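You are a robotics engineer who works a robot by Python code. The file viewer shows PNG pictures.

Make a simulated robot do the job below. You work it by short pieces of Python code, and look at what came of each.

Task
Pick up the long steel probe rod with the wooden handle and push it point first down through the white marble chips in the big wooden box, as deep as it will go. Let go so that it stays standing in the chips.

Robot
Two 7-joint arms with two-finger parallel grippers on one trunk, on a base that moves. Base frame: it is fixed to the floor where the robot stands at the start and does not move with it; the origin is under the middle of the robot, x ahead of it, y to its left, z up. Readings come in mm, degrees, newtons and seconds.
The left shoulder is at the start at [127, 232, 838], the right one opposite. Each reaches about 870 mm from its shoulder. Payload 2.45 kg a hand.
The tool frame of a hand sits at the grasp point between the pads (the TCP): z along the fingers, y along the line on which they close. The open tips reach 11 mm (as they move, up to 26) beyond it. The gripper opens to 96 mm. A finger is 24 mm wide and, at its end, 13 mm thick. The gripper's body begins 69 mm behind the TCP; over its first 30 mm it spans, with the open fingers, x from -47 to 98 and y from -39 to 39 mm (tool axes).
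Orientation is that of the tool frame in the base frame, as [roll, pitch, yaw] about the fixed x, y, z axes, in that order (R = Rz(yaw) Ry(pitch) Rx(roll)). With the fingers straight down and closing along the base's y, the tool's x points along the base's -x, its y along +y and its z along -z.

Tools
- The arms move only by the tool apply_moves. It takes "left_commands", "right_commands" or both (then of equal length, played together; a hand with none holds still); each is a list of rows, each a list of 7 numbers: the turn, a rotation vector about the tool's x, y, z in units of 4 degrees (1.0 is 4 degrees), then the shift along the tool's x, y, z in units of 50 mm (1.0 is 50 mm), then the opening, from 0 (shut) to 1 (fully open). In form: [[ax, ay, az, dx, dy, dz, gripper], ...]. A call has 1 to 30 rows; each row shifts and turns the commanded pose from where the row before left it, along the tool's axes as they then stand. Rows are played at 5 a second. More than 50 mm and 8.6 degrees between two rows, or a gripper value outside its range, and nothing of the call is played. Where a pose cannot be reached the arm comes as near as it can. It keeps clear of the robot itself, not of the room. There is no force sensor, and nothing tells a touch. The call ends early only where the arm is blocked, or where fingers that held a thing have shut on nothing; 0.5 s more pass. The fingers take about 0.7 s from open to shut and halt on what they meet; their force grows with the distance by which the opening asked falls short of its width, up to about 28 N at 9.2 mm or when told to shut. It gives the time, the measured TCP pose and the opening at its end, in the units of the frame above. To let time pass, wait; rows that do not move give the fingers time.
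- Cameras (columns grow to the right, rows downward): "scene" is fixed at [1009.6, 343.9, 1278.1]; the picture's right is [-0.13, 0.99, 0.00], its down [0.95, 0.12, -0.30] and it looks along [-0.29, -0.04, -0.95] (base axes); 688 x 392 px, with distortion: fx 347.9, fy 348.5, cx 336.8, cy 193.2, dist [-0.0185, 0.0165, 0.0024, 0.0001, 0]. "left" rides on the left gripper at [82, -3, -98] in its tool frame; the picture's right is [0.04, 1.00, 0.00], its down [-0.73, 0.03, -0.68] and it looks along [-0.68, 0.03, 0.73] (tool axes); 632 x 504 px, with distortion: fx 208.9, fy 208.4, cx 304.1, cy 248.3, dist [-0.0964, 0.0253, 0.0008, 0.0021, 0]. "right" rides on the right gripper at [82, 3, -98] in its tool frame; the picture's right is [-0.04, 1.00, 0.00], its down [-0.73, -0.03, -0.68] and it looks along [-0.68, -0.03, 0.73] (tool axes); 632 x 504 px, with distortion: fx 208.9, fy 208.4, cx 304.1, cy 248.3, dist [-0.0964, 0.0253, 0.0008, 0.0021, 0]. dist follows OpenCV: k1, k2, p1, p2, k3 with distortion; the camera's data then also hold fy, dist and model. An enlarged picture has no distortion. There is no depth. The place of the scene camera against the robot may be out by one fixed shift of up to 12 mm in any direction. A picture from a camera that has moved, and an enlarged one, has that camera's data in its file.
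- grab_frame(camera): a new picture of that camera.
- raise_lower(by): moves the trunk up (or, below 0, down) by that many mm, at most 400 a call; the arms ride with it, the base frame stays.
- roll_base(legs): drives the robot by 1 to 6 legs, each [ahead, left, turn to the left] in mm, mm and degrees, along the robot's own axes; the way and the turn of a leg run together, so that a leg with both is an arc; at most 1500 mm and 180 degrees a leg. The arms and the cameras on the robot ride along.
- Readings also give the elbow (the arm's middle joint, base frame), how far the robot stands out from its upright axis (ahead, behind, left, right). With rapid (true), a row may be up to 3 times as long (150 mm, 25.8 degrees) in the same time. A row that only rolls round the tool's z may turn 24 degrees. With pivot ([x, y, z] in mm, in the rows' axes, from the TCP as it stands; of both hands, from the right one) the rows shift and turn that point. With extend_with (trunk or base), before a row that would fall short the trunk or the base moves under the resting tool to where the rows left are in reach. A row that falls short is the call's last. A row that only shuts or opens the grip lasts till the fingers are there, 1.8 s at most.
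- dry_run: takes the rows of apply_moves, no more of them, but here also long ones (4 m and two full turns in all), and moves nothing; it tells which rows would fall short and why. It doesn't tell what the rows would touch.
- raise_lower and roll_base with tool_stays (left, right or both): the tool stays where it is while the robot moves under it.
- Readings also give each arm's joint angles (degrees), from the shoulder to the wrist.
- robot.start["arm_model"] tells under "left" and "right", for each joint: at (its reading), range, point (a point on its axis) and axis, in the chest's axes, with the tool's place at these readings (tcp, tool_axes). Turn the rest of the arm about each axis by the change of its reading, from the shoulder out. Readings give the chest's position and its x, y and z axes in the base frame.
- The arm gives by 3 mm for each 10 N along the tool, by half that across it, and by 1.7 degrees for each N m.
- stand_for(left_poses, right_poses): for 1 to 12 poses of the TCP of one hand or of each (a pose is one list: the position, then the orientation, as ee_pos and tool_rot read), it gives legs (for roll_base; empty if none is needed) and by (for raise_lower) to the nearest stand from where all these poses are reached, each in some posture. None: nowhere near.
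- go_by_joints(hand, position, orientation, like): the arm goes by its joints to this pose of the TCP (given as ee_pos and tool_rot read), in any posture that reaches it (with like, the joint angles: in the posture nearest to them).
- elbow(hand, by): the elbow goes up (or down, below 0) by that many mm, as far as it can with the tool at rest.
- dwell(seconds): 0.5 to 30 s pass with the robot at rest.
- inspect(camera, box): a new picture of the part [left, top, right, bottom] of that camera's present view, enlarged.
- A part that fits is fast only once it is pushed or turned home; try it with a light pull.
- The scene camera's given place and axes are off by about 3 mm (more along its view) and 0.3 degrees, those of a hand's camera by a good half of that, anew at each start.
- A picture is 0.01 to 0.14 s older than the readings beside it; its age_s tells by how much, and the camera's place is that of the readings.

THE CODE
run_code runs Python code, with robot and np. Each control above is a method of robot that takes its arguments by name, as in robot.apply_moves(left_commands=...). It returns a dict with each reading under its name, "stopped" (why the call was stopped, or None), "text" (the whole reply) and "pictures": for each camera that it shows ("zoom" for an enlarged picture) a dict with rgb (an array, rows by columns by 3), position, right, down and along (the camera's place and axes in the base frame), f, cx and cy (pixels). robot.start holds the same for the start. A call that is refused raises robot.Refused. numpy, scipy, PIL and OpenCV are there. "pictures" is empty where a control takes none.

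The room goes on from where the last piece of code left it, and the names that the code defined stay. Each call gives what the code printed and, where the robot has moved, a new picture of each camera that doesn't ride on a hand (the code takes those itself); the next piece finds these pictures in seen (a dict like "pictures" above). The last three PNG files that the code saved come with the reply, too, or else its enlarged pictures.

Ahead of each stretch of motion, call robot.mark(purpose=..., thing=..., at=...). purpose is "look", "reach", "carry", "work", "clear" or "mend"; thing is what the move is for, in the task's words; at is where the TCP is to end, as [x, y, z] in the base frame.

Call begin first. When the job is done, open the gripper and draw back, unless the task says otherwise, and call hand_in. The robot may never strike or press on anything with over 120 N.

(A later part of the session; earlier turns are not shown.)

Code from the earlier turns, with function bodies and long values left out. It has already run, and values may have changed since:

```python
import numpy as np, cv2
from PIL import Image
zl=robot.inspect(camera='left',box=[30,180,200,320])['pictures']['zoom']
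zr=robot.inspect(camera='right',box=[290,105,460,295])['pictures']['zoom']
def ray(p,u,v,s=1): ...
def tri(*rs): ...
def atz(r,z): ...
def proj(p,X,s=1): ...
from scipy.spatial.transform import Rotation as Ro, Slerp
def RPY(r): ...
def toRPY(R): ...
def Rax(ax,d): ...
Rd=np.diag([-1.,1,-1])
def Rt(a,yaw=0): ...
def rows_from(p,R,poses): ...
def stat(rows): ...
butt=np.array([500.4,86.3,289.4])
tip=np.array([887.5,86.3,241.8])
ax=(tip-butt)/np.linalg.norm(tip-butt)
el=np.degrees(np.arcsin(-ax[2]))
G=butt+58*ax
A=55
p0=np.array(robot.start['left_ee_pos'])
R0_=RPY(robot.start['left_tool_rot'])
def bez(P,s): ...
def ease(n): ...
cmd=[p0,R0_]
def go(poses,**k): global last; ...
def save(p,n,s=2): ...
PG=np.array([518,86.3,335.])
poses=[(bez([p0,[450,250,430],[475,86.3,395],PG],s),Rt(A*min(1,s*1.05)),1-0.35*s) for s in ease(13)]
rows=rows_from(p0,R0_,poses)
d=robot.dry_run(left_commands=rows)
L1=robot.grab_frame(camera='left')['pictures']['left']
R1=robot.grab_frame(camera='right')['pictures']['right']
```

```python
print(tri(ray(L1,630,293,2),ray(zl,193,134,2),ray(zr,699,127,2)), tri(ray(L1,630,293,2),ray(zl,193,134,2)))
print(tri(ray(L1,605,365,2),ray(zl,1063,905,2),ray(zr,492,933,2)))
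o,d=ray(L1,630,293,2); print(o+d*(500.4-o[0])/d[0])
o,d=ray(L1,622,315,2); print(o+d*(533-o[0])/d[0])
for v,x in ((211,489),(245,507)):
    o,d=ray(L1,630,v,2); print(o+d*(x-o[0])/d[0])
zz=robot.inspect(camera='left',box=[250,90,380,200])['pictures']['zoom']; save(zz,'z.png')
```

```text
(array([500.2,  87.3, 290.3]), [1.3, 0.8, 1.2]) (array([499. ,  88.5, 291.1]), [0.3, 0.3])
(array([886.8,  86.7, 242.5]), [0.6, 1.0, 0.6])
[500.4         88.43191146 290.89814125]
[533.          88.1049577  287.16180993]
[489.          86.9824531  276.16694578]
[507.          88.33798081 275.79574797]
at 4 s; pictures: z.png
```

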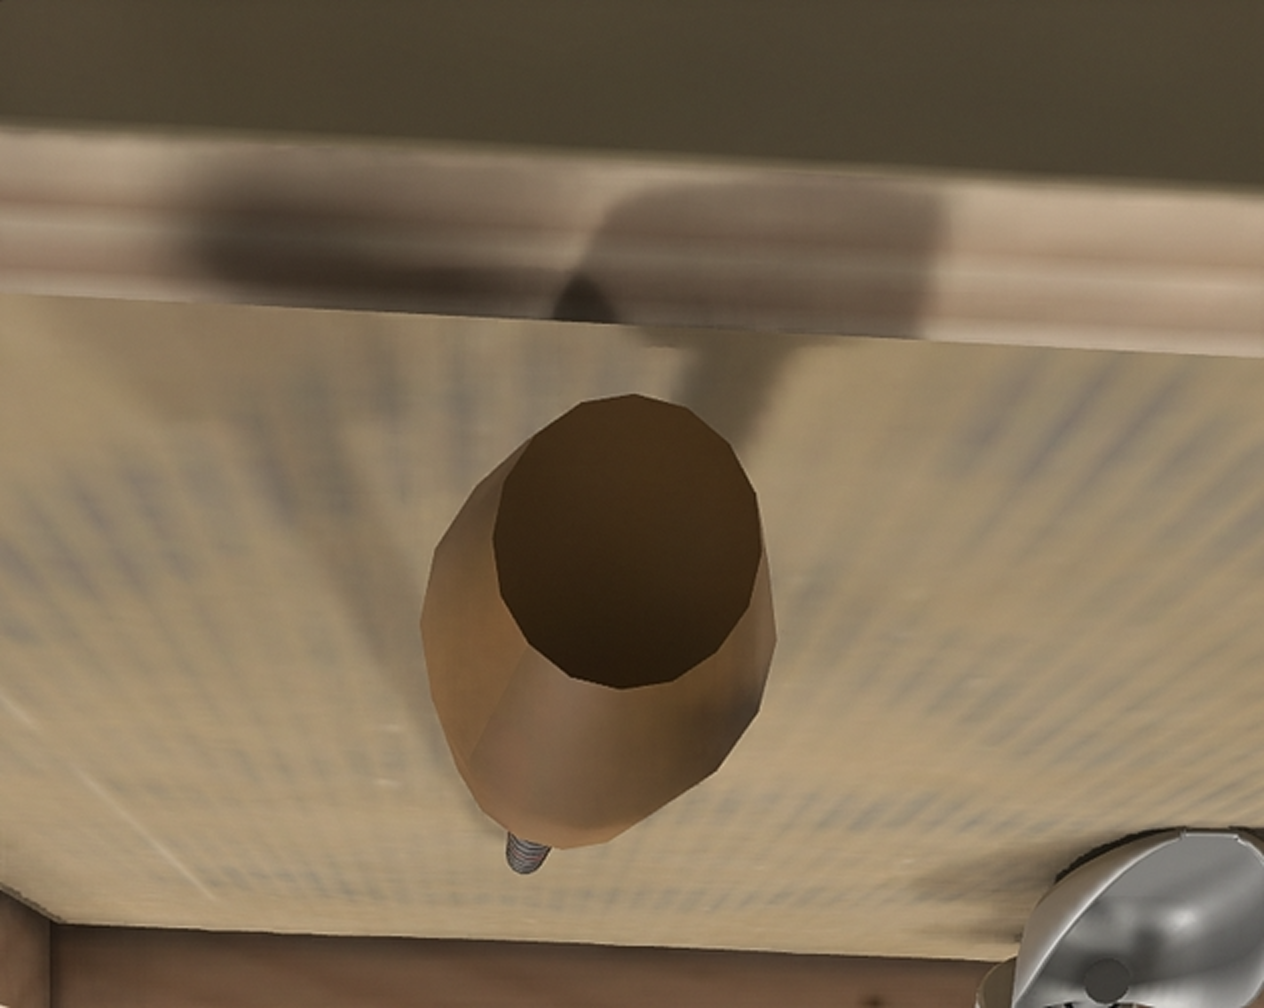

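```python
Gc=np.array([557.5,87.8,281.8])
robot.mark(purpose='reach',thing='probe rod with the wooden handle',at=Gc.tolist())
poses=[(PG+(Gc-PG)*s,Rt(A),0.65-0.1*s) for s in ease(5)]+[(Gc,Rt(A),0.0)]
go(poses)
L2=robot.grab_frame(camera='left')['pictures']['left']; save(L2,'l.png')
zr2=robot.inspect(camera='right',box=[290,75,460,295])['pictures']['zoom']; save(zr2,'r.png')
```

```text
time_s: 5.9
left_ee_pos: [557.5, 87.1, 282.7]
left_tool_rot: [180.0, 55.0, 179.9]
left_grip_width: 29.4
left_joint angles: [30.2, 9.6, -38.3, 85.9, -42.6, -41.3, 64.7]
left_elbow: [143.9, 271.2, 494.8]
right_ee_pos: [521.5, -26.6, 492.2]
right_tool_rot: [-180.0, -0.1, 180.0]
right_grip_width: 96.2
right_joint angles: [87.1, 19.8, -71.3, 102.4, -121.2, 101.2, -106.0]
right_elbow: [407.3, -321.7, 658.8]
left joints allow a turn about the tool's z of: [310.0, -110.0]
trunk travel left (down, up): [-15.0, 552.0]
robot x, y, heading: [0.4, -2.2, 0.0]
stands out: [586.0, 275.0, 346.0, 388.0]
chest position: [115.4, 0.5, 847.5]
chest axes: [[0.8479, -0.0001, -0.5302], [0.0, 1.0, -0.0001], [0.5302, 0.0001, 0.8479]]
cmd [557.5  87.8 281.8] [180.  55. 180.]
at 6 s; pictures: scene, l.png, r.png
```

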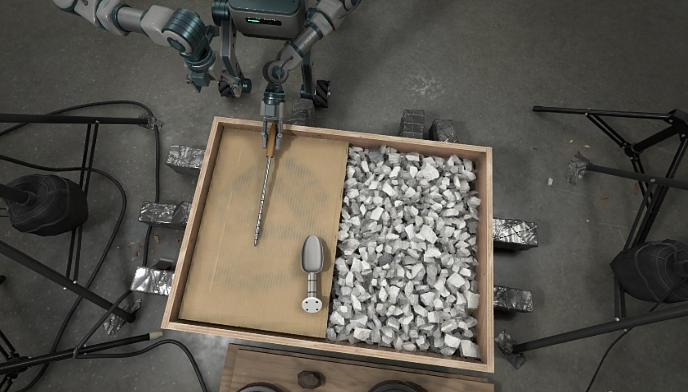

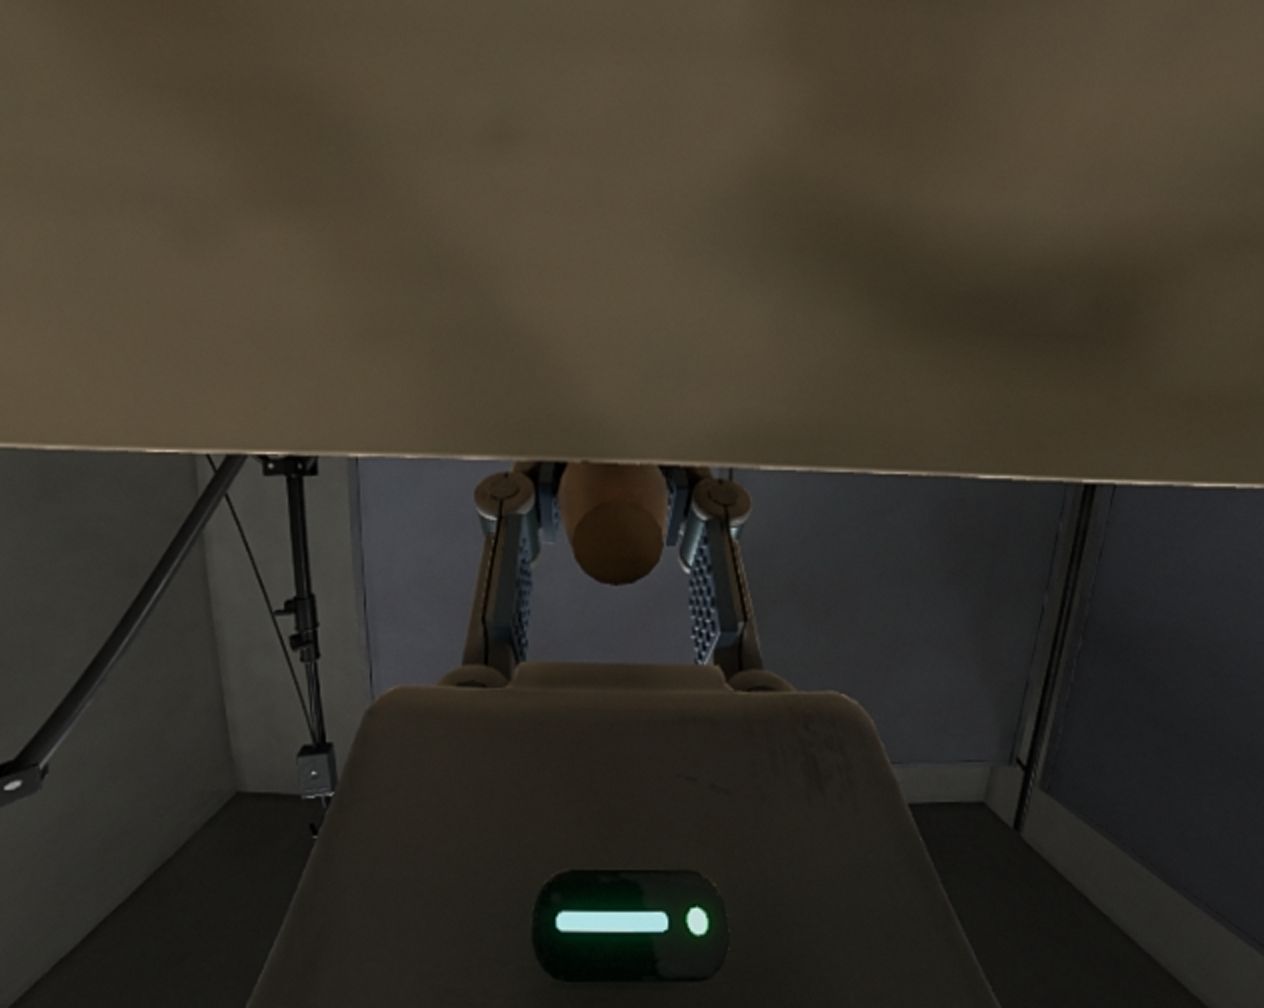

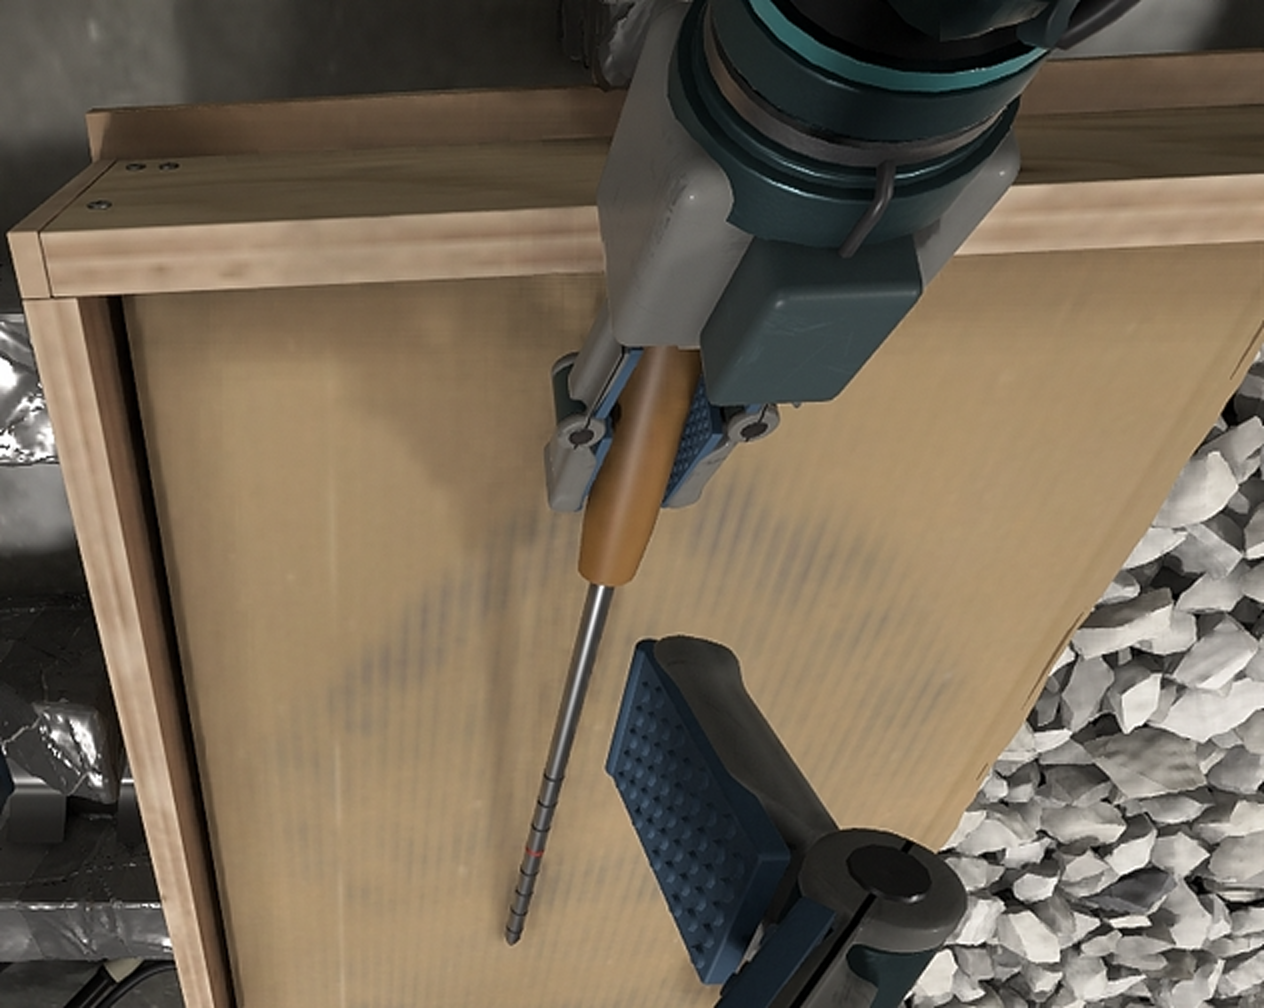

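```python
zc3=robot.inspect(camera='scene',box=[375,175,445,225])['pictures']['zoom']
im=cv2.resize(zc3['rgb'],None,fx=2,fy=2,interpolation=cv2.INTER_CUBIC)
for x in range(620,781,20):
    for y in range(440,641,20):
        u,v=proj(zc3,[x,y,205],2); cv2.circle(im,(int(u),int(v)),2,(255,0,0),-1)
        if x%40==0 and y%40==0: cv2.putText(im,f'{x},{y}',(int(u)+3,int(v)-3),0,.4,(255,0,0),1)
Image.fromarray(im).save('zc3.png')
Rg=RPY(last['left_tool_rot']); pg=np.array(last['left_ee_pos'])
tip_t=Rg.T@(np.array([886.8,86.7,242.5])-pg); butt_t=Rg.T@(np.array([500.2,87.3,290.3])-pg); print(tip_t,butt_t)
YAW=-120
def carry(T,n=22):
    out=[]
    for s in ease(n):
        q=bez([Gc,Gc+[-10,10,170],[600,330,620],T],s)
        u=np.clip((s-.03)/.92,0,1); w=np.clip((s-.15)/.85,0,1); w=0.5*w+0.5*(3*w*w-2*w**3)
        out.append((q,Rt(A-(90-el)*(1-(1-u)**1.3),YAW*w),0))
    return out
poses=carry(np.array([690,530,600.]),28)
rows=rows_from(*cmd,poses); stat(rows)
for q,Q,g in poses: print(q.round(0),(q+Q@tip_t).round(0),(q-206*Q[:,2]).round(0))
print(robot.dry_run(left_commands=rows)['text'])
```

```text
[-1.55948921e+02  1.74737240e-01  2.92804702e+02] [ 26.64052442   0.09999238 -51.2968075 ]
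28 rows; deg [0.  0.2 2.7 3.1 3.5 3.9 5.  5.9 6.6 7.4 8.1 8.7 9.1 9.4 9.5 9.5 9.2 8.7
 8.1 7.4 6.5 5.6 4.7 3.8 2.9 2.1 1.5 1. ] mm [ 7.  9. 12. 14. 16. 18. 20. 22. 24. 26. 27. 29. 30. 31. 31. 31. 31. 30.
 29. 28. 27. 25. 23. 20. 18. 15. 12.  9.]
[557.  88. 289.] [886.  88. 248.] [388.  88. 407.]
[557.  89. 298.] [886.  90. 257.] [388.  89. 417.]
[556.  91. 310.] [883.  92. 253.] [394.  91. 436.]
[556.  95. 323.] [880.  95. 249.] [401.  95. 458.]
[556.  99. 339.] [875.  99. 245.] [410.  99. 483.]
[557. 106. 356.] [868. 106. 240.] [420. 106. 510.]
[558. 114. 374.] [860. 100. 236.] [433. 120. 538.]
[560. 125. 394.] [848.  92. 233.] [449. 138. 567.]
[562. 138. 414.] [833.  84. 230.] [466. 158. 595.]
[566. 154. 434.] [815.  78. 229.] [487. 178. 623.]
[570. 172. 455.] [792.  75. 228.] [508. 199. 650.]
[574. 192. 475.] [766.  78. 229.] [531. 218. 674.]
[580. 214. 494.] [738.  88. 231.] [554. 235. 697.]
[586. 238. 512.] [709. 107. 233.] [575. 250. 717.]
[593. 263. 529.] [683. 133. 237.] [593. 263. 735.]
[601. 289. 544.] [661. 168. 241.] [607. 276. 750.]
[609. 315. 558.] [644. 207. 246.] [618. 288. 762.]
[618. 342. 570.] [634. 251. 251.] [625. 300. 771.]
[626. 368. 579.] [630. 295. 256.] [629. 314. 778.]
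[635. 393. 587.] [632. 338. 260.] [631. 328. 783.]
[644. 418. 593.] [638. 379. 264.] [632. 344. 785.]
[653. 441. 597.] [646. 415. 266.] [632. 361. 786.]
[661. 462. 600.] [656. 447. 268.] [632. 378. 786.]
[669. 481. 601.] [666. 475. 270.] [633. 394. 785.]
[676. 497. 602.] [675. 496. 270.] [634. 410. 784.]
[682. 511. 601.] [682. 511. 270.] [637. 425. 783.]
[686. 522. 601.] [686. 522. 269.] [640. 437. 783.]
[690. 530. 600.] [690. 530. 268.] [642. 446. 782.]
every row is in reach
at 6 s; pictures: scene, zc3.png
```

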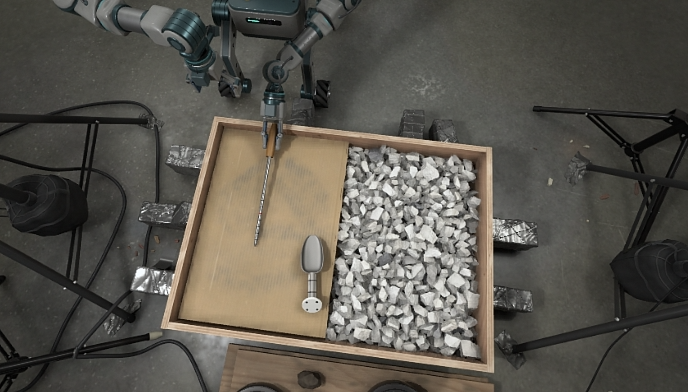

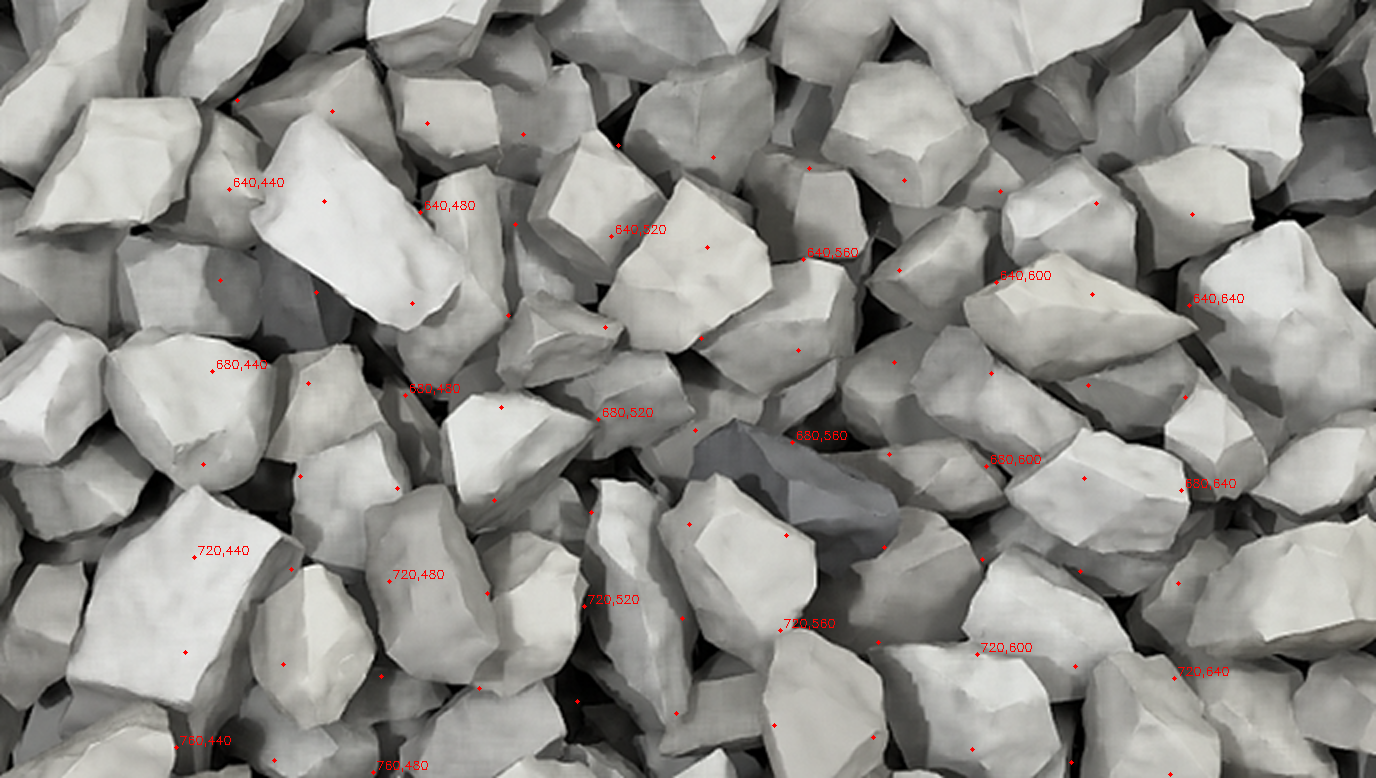

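```python
Lt=np.linalg.norm(tip_t); YAW=-110
def carry(T,n=22):
    def f(s):
        q=bez([Gc,Gc+[-10,25,170],[600,330,640],T],s)
        tz=241.5+58*(1-np.exp(-s/.14))-(299.5-(T[2]-Lt))*s**3
        e1=np.degrees(np.arcsin(np.clip((q[2]-tz)/Lt,0,1)))
        e2=el+(90-el)*(1-(1-s)**1.6)
        e=min(e1,e2) if s<.999 else 90
        w=np.clip((s-.15)/.85,0,1); w=0.4*w+0.6*(3*w*w-2*w**3)
        return (q,Rt(A-(e-el),YAW*w),0)
    S=np.linspace(0,1,201); F=[f(s) for s in S]
    c=np.r_[0,np.cumsum([np.hypot(np.linalg.norm(b[0]-a[0])/50,np.degrees(Ro.from_matrix(a[1].T@b[1]).magnitude())/6) for a,b in zip(F[:-1],F[1:])])]
    v=np.minimum(1,np.minimum((np.arange(n)+1)/4,(n-np.arange(n))/4)); t=np.cumsum(v)/v.sum()
    return [f(s) for s in np.interp(t*c[-1],c,S)]
T=np.array([691,526,598.])
poses=carry(T,24)
rows=rows_from(*cmd,poses); stat(rows)
for q,Q,g in poses: print(q.round(0),(q+Q@tip_t).round(0),(q-206*Q[:,2]).round(0))
print(robot.dry_run(left_commands=rows)['text'])
```

```text
24 rows; deg [0.7 2.1 3.8 6.2 6.7 6.9 7.  7.1 7.1 7.1 7.2 7.2 7.2 7.2 7.2 7.1 7.1 7.1
 7.  6.9 6.9 5.1 2.7 1.1] mm [15. 27. 36. 37. 32. 29. 27. 26. 25. 25. 24. 24. 24. 24. 24. 24. 25. 26.
 27. 28. 29. 21. 21. 13.]
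[557.  90. 297.] [886.  91. 253.] [389.  90. 417.]
[556.  97. 323.] [883.  98. 267.] [393.  97. 449.]
[557. 110. 357.] [880. 111. 279.] [403. 110. 493.]
[559. 127. 390.] [874. 105. 287.] [417. 138. 538.]
[562. 144. 417.] [865.  95. 290.] [433. 166. 575.]
[566. 162. 440.] [853.  85. 293.] [450. 193. 607.]
[570. 179. 460.] [838.  77. 294.] [468. 218. 635.]
[574. 197. 479.] [820.  73. 294.] [487. 241. 661.]
[579. 215. 496.] [800.  71. 294.] [507. 261. 683.]
[584. 233. 512.] [778.  75. 294.] [526. 280. 704.]
[589. 252. 526.] [755.  83. 294.] [545. 296. 723.]
[595. 271. 539.] [732.  97. 293.] [564. 310. 739.]
[601. 290. 551.] [710. 115. 292.] [581. 322. 754.]
[607. 310. 563.] [690. 139. 291.] [596. 333. 767.]
[614. 331. 573.] [672. 169. 289.] [610. 342. 778.]
[621. 353. 582.] [657. 203. 288.] [622. 351. 788.]
[629. 375. 589.] [647. 243. 286.] [631. 360. 795.]
[638. 399. 596.] [641. 287. 283.] [639. 369. 799.]
[647. 423. 600.] [641. 335. 281.] [644. 378. 801.]
[658. 449. 603.] [648. 387. 278.] [648. 389. 800.]
[669. 476. 604.] [661. 443. 274.] [650. 401. 795.]
[677. 495. 603.] [675. 486. 271.] [651. 408. 787.]
[686. 514. 600.] [685. 513. 268.] [655. 423. 782.]
[691. 526. 598.] [691. 526. 266.] [658. 435. 780.]
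every row is in reach
at 6 s; pictures: scene
```

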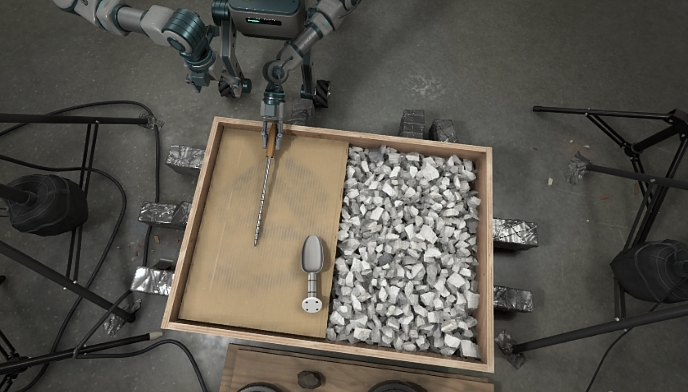

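```python
robot.mark(purpose='carry',thing='probe rod',at=T.tolist())
go(poses)
L3=robot.grab_frame(camera='left')['pictures']['left']; save(L3,'l.png')
R3=robot.grab_frame(camera='right')['pictures']['right']; save(R3,'r.png')
zs3=robot.inspect(camera='scene',box=[350,130,490,230])['pictures']['zoom']; save(zs3,'s.png')
```

```text
time_s: 11.8
left_ee_pos: [690.6, 525.1, 600.4]
left_tool_rot: [179.8, -28.2, 70.3]
left_grip_width: 29.4
left_joint angles: [98.2, 53.6, -60.0, 74.5, 45.6, -93.6, -95.9]
left_elbow: [338.5, 492.8, 762.9]
right_ee_pos: [521.6, -26.1, 492.1]
right_tool_rot: [-180.0, -0.1, 180.0]
right_grip_width: 96.2
right_joint angles: [87.0, 20.0, -71.3, 102.7, -121.2, 101.2, -105.9]
right_elbow: [408.3, -320.9, 659.5]
left joints allow a turn about the tool's z of: [80.0, -330.0]
trunk travel left (down, up): [-15.0, 552.0]
robot x, y, heading: [0.4, -2.2, 0.0]
stands out: [723.0, 275.0, 571.0, 387.0]
chest position: [117.3, 1.9, 847.2]
chest axes: [[0.8477, -0.0013, -0.5306], [0.0, 1.0, -0.0025], [0.5306, 0.0021, 0.8476]]
cmd [691. 526. 598.] [180. -28.  70.]
at 12 s; pictures: scene, l.png, r.png, s.png
```

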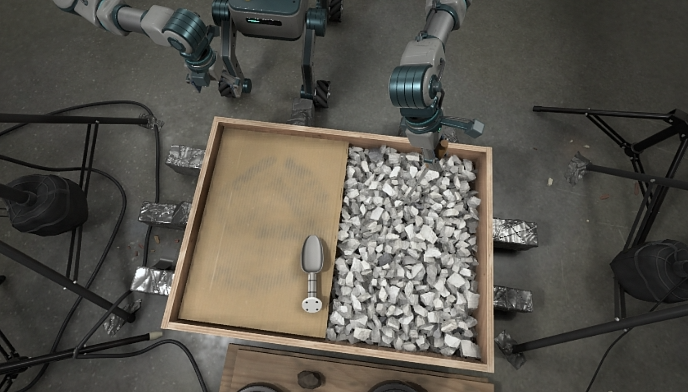

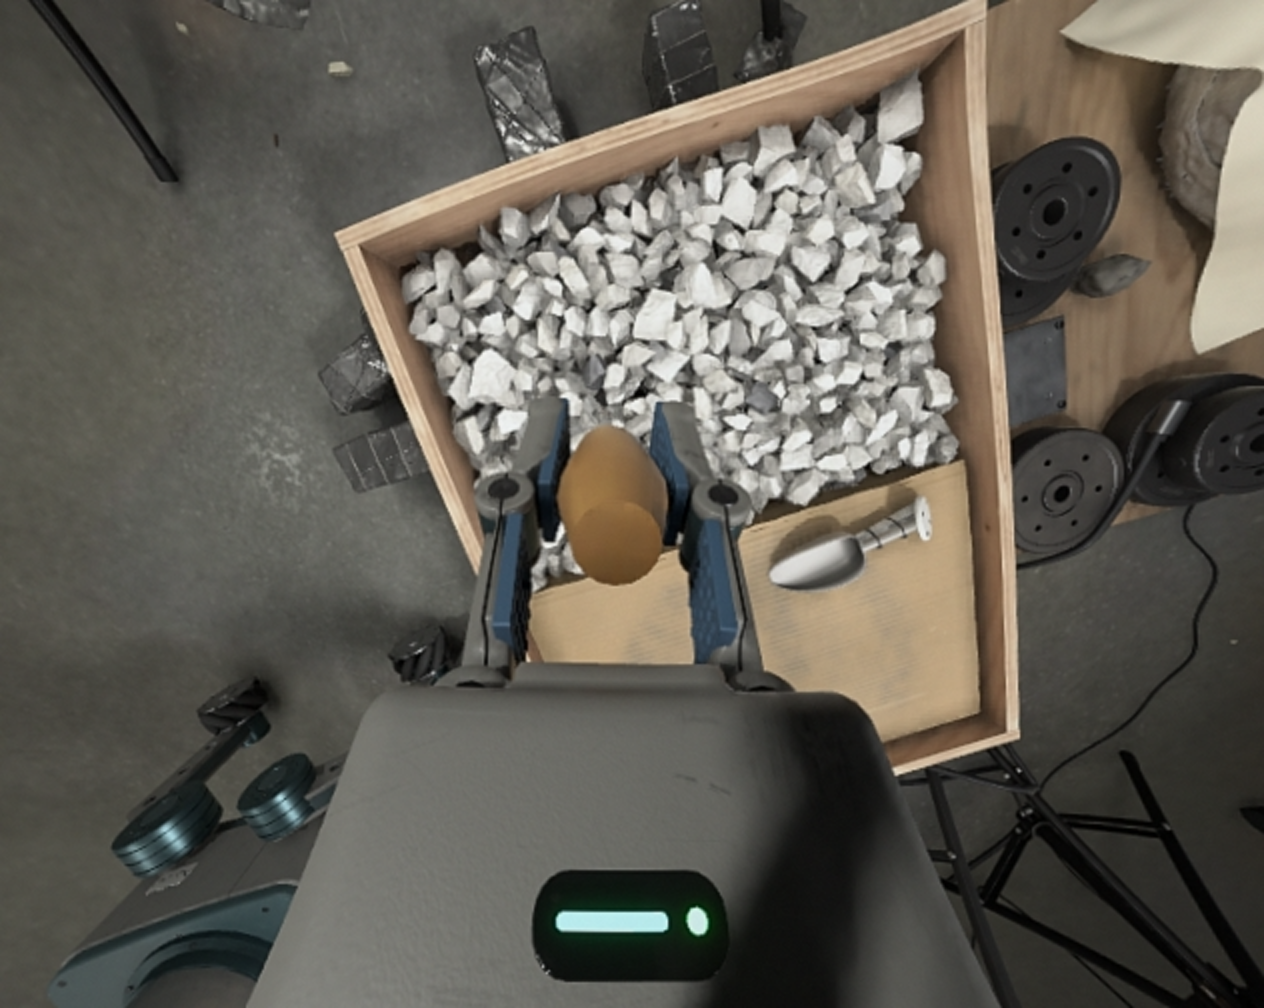

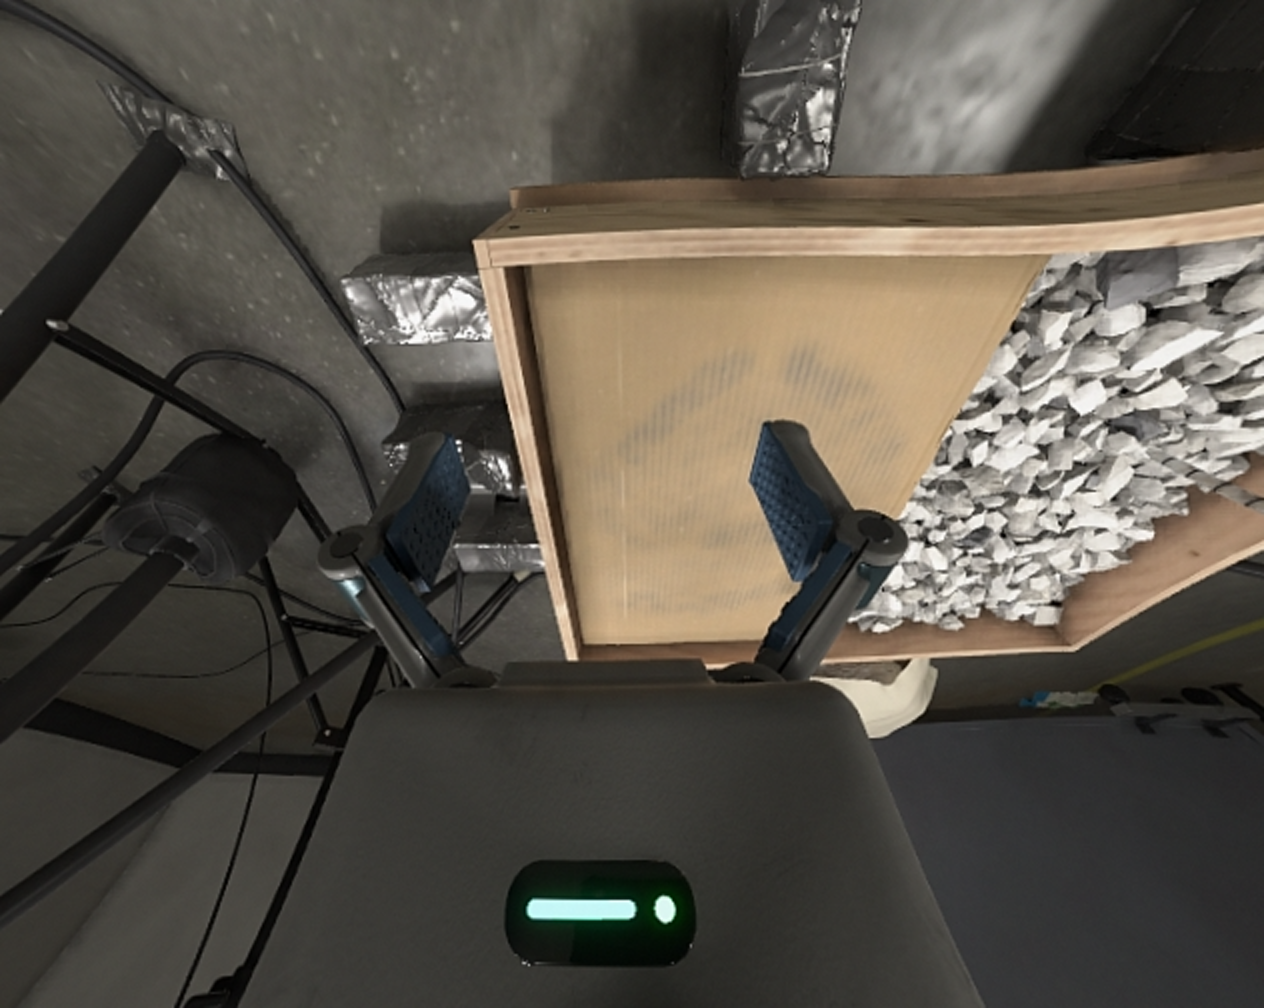

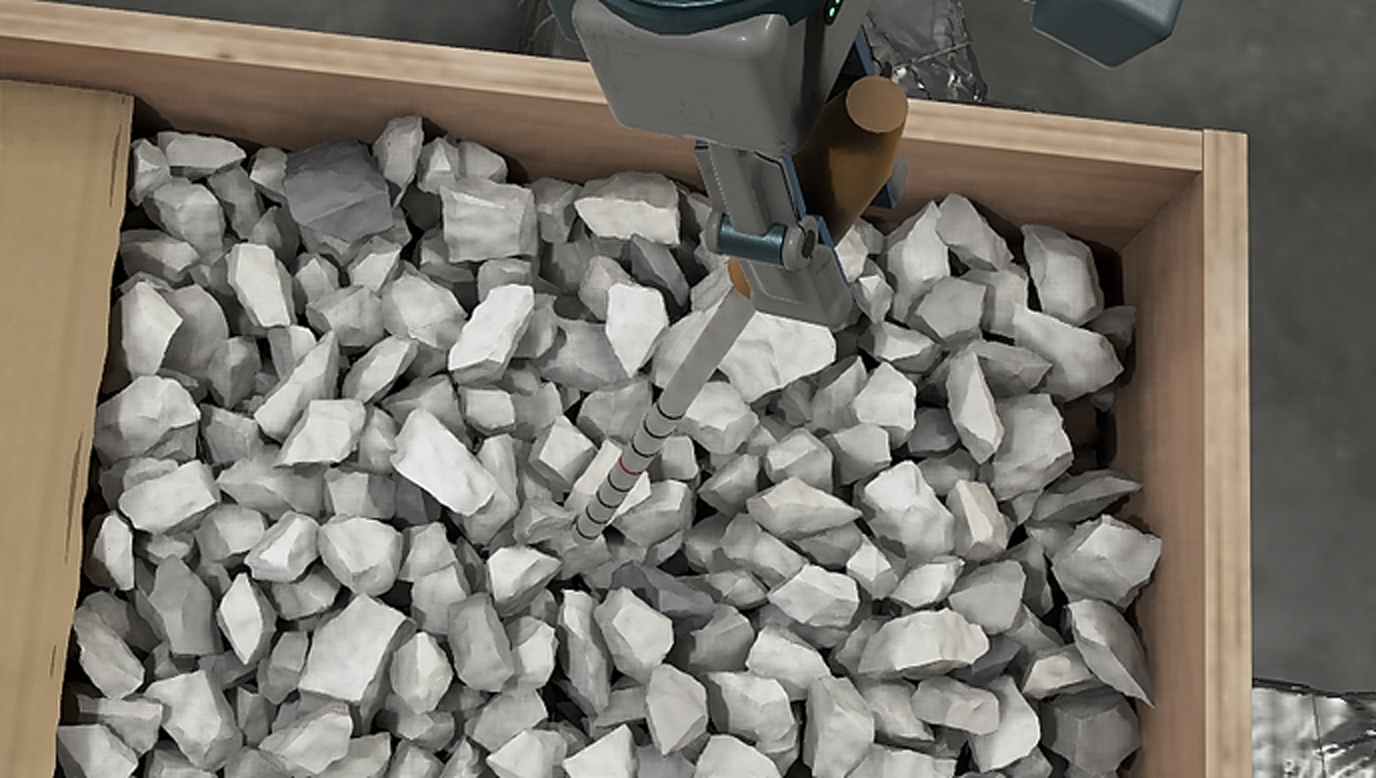

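```python
def tipnow(): return np.array(last['left_ee_pos'])+RPY(last['left_tool_rot'])@tip_t
print(tipnow())
zs4=robot.inspect(camera='scene',box=[375,175,445,225])['pictures']['zoom']
zr4=robot.inspect(camera='right',box=[500,175,632,275])['pictures']['zoom']
zl4=robot.inspect(camera='left',box=[245,160,365,300])['pictures']['zoom']
for n,z in (('s',zs4),('r',zr4),('l',zl4)):
    im=cv2.resize(z['rgb'],None,fx=2,fy=2,interpolation=cv2.INTER_CUBIC)
    for dz in (100,0,-20,-40,-60,-80):
        u,v=proj(z,tipnow()+[0,0,dz],2); cv2.circle(im,(int(u),int(v)),3,(0,200,0),-1)
    Image.fromarray(im).save(n+'.png')
```

```text
[692.0387926  525.56801467 268.65853313]
at 12 s; pictures: s.png, r.png, l.png
```

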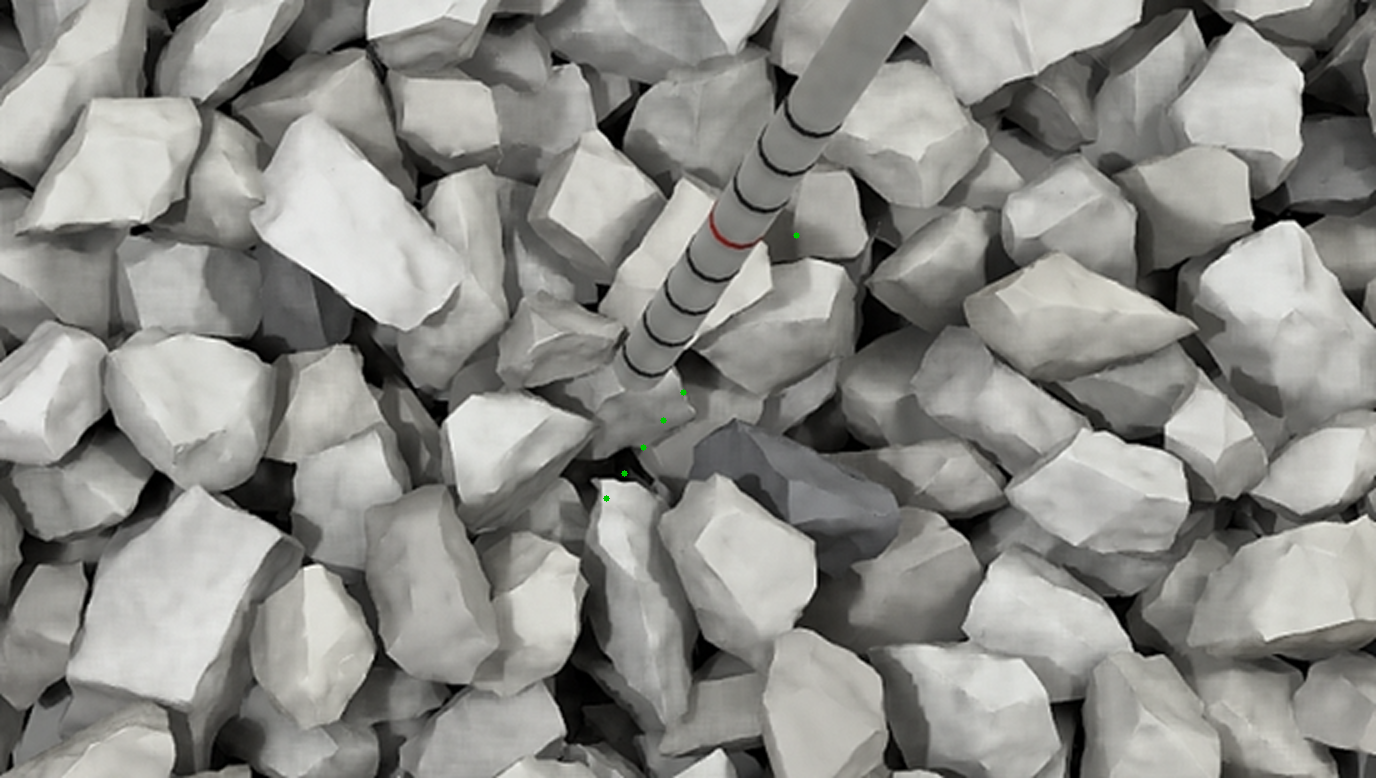

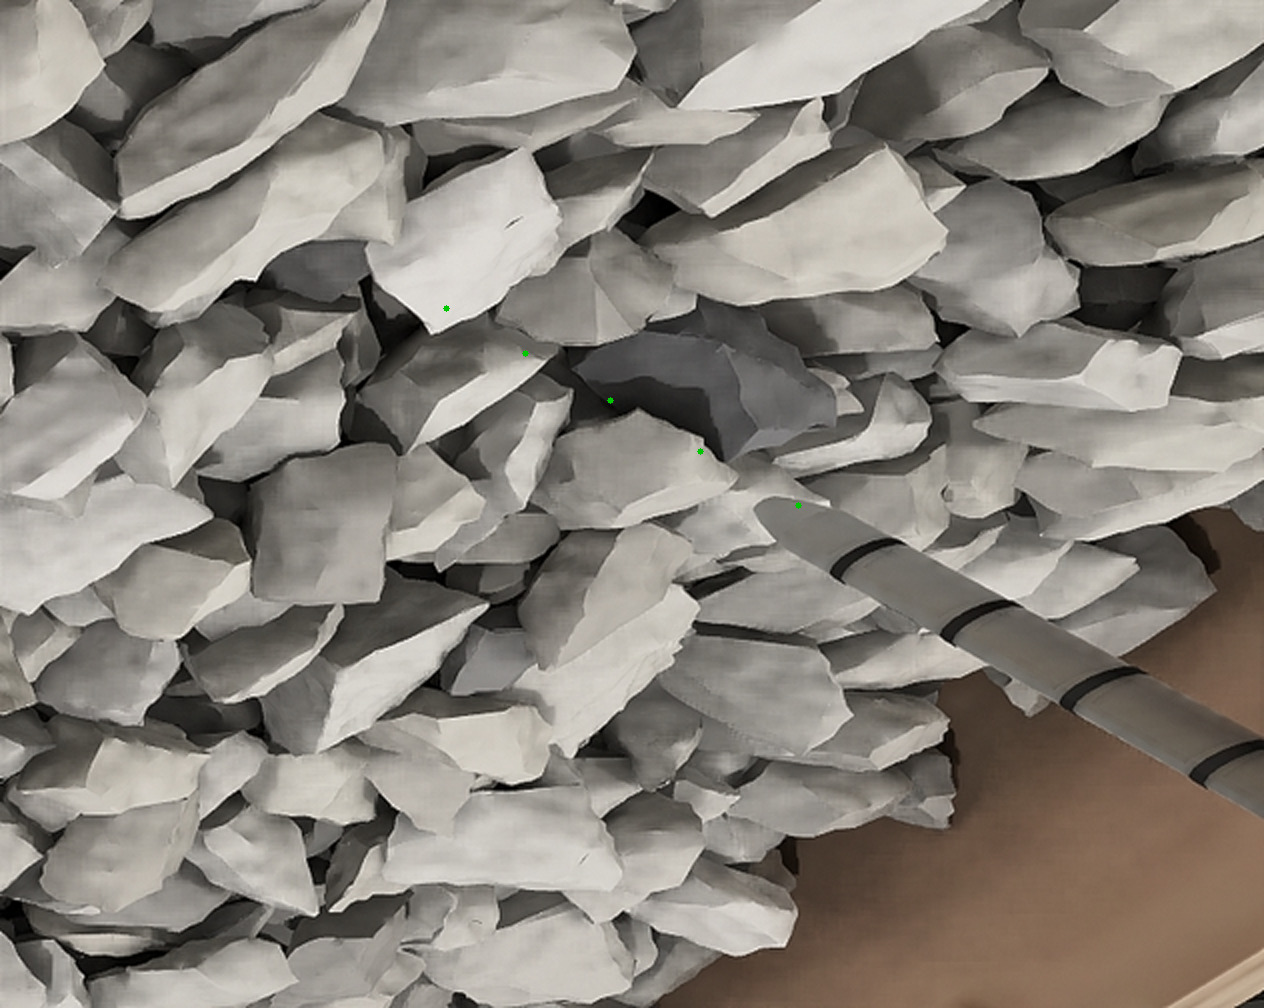

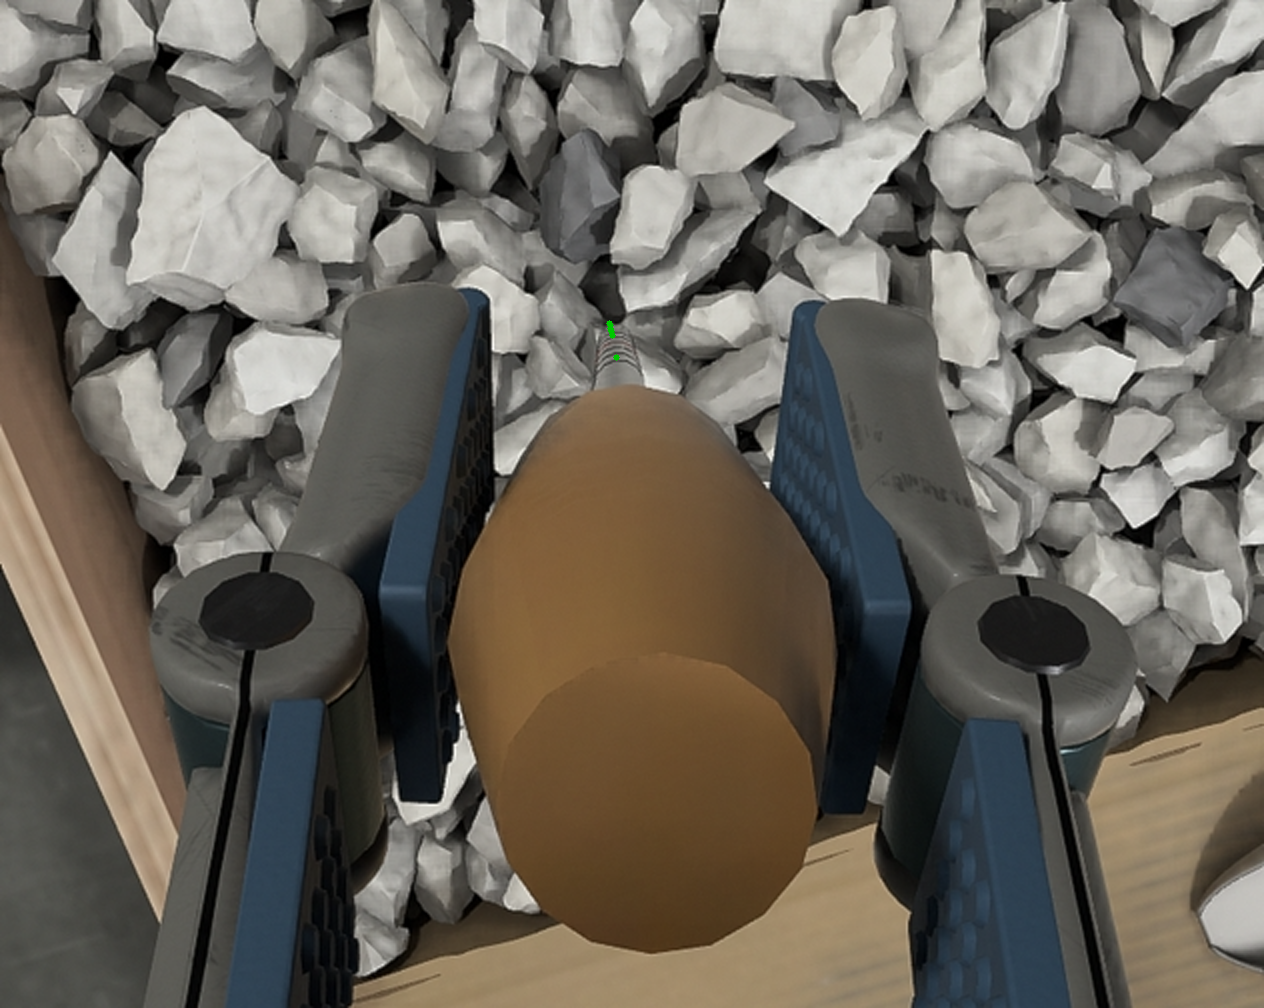

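```python
print(atz(ray(zl4,603,292,2),200),atz(ray(zl4,610,325,2),200))
Rv=cmd[1].copy()
def look(tag=''):
    global zsx,zrx,zlx
    zsx=robot.inspect(camera='scene',box=[375,175,445,225])['pictures']['zoom']
    zrx=robot.inspect(camera='right',box=[500,175,632,275])['pictures']['zoom']
    zlx=robot.inspect(camera='left',box=[245,160,365,300])['pictures']['zoom']
    for n,z in (('s',zsx),('r',zrx),('l',zlx)): save(z,n+'.png')
    print('tip',tipnow().round(1),'lag',(np.array(last['left_ee_pos'])-cmd[0]).round(1),'stopped',last['stopped'])
XY=np.array([691.,535.])
robot.mark(purpose='work',thing='probe rod into the marble chips',at=[*XY,515])
poses=[([691,529,592],Rv,0),([691,533,580],Rv,0)]+[([*XY,z],Rv,0) for z in (567,556,547,539,532,526,520,515)]
go(poses); look()
```

```text
[693.1 537.  200. ] [692.  525.5 200. ]
time_s: 14.2
left_ee_pos: [691.3, 533.3, 518.6]
left_tool_rot: [179.8, -28.0, 70.2]
left_grip_width: 29.4
left_joint angles: [92.3, 51.7, -63.0, 68.7, 44.1, -83.3, -93.9]
left_elbow: [335.2, 483.7, 735.4]
right_ee_pos: [521.6, -26.1, 492.2]
right_tool_rot: [-180.0, -0.1, 180.0]
right_grip_width: 96.2
right_joint angles: [87.0, 20.0, -71.2, 102.8, -121.2, 101.2, -105.9]
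right_elbow: [404.5, -323.2, 657.0]
left joints allow a turn about the tool's z of: [80.0, -320.0]
trunk travel left (down, up): [-15.0, 552.0]
robot x, y, heading: [0.4, -2.2, 0.0]
stands out: [724.0, 275.0, 580.0, 387.0]
chest position: [117.4, 1.9, 846.8]
chest axes: [[0.8472, -0.0013, -0.5313], [0.0, 1.0, -0.0025], [0.5313, 0.0021, 0.8472]]
cmd [691. 535. 515.] [180. -28.  70.]
tip [692.3 532.7 186.9] lag [ 0.3 -1.7  3.6] stopped None
at 15 s; pictures: scene, s.png, r.png, l.png
```

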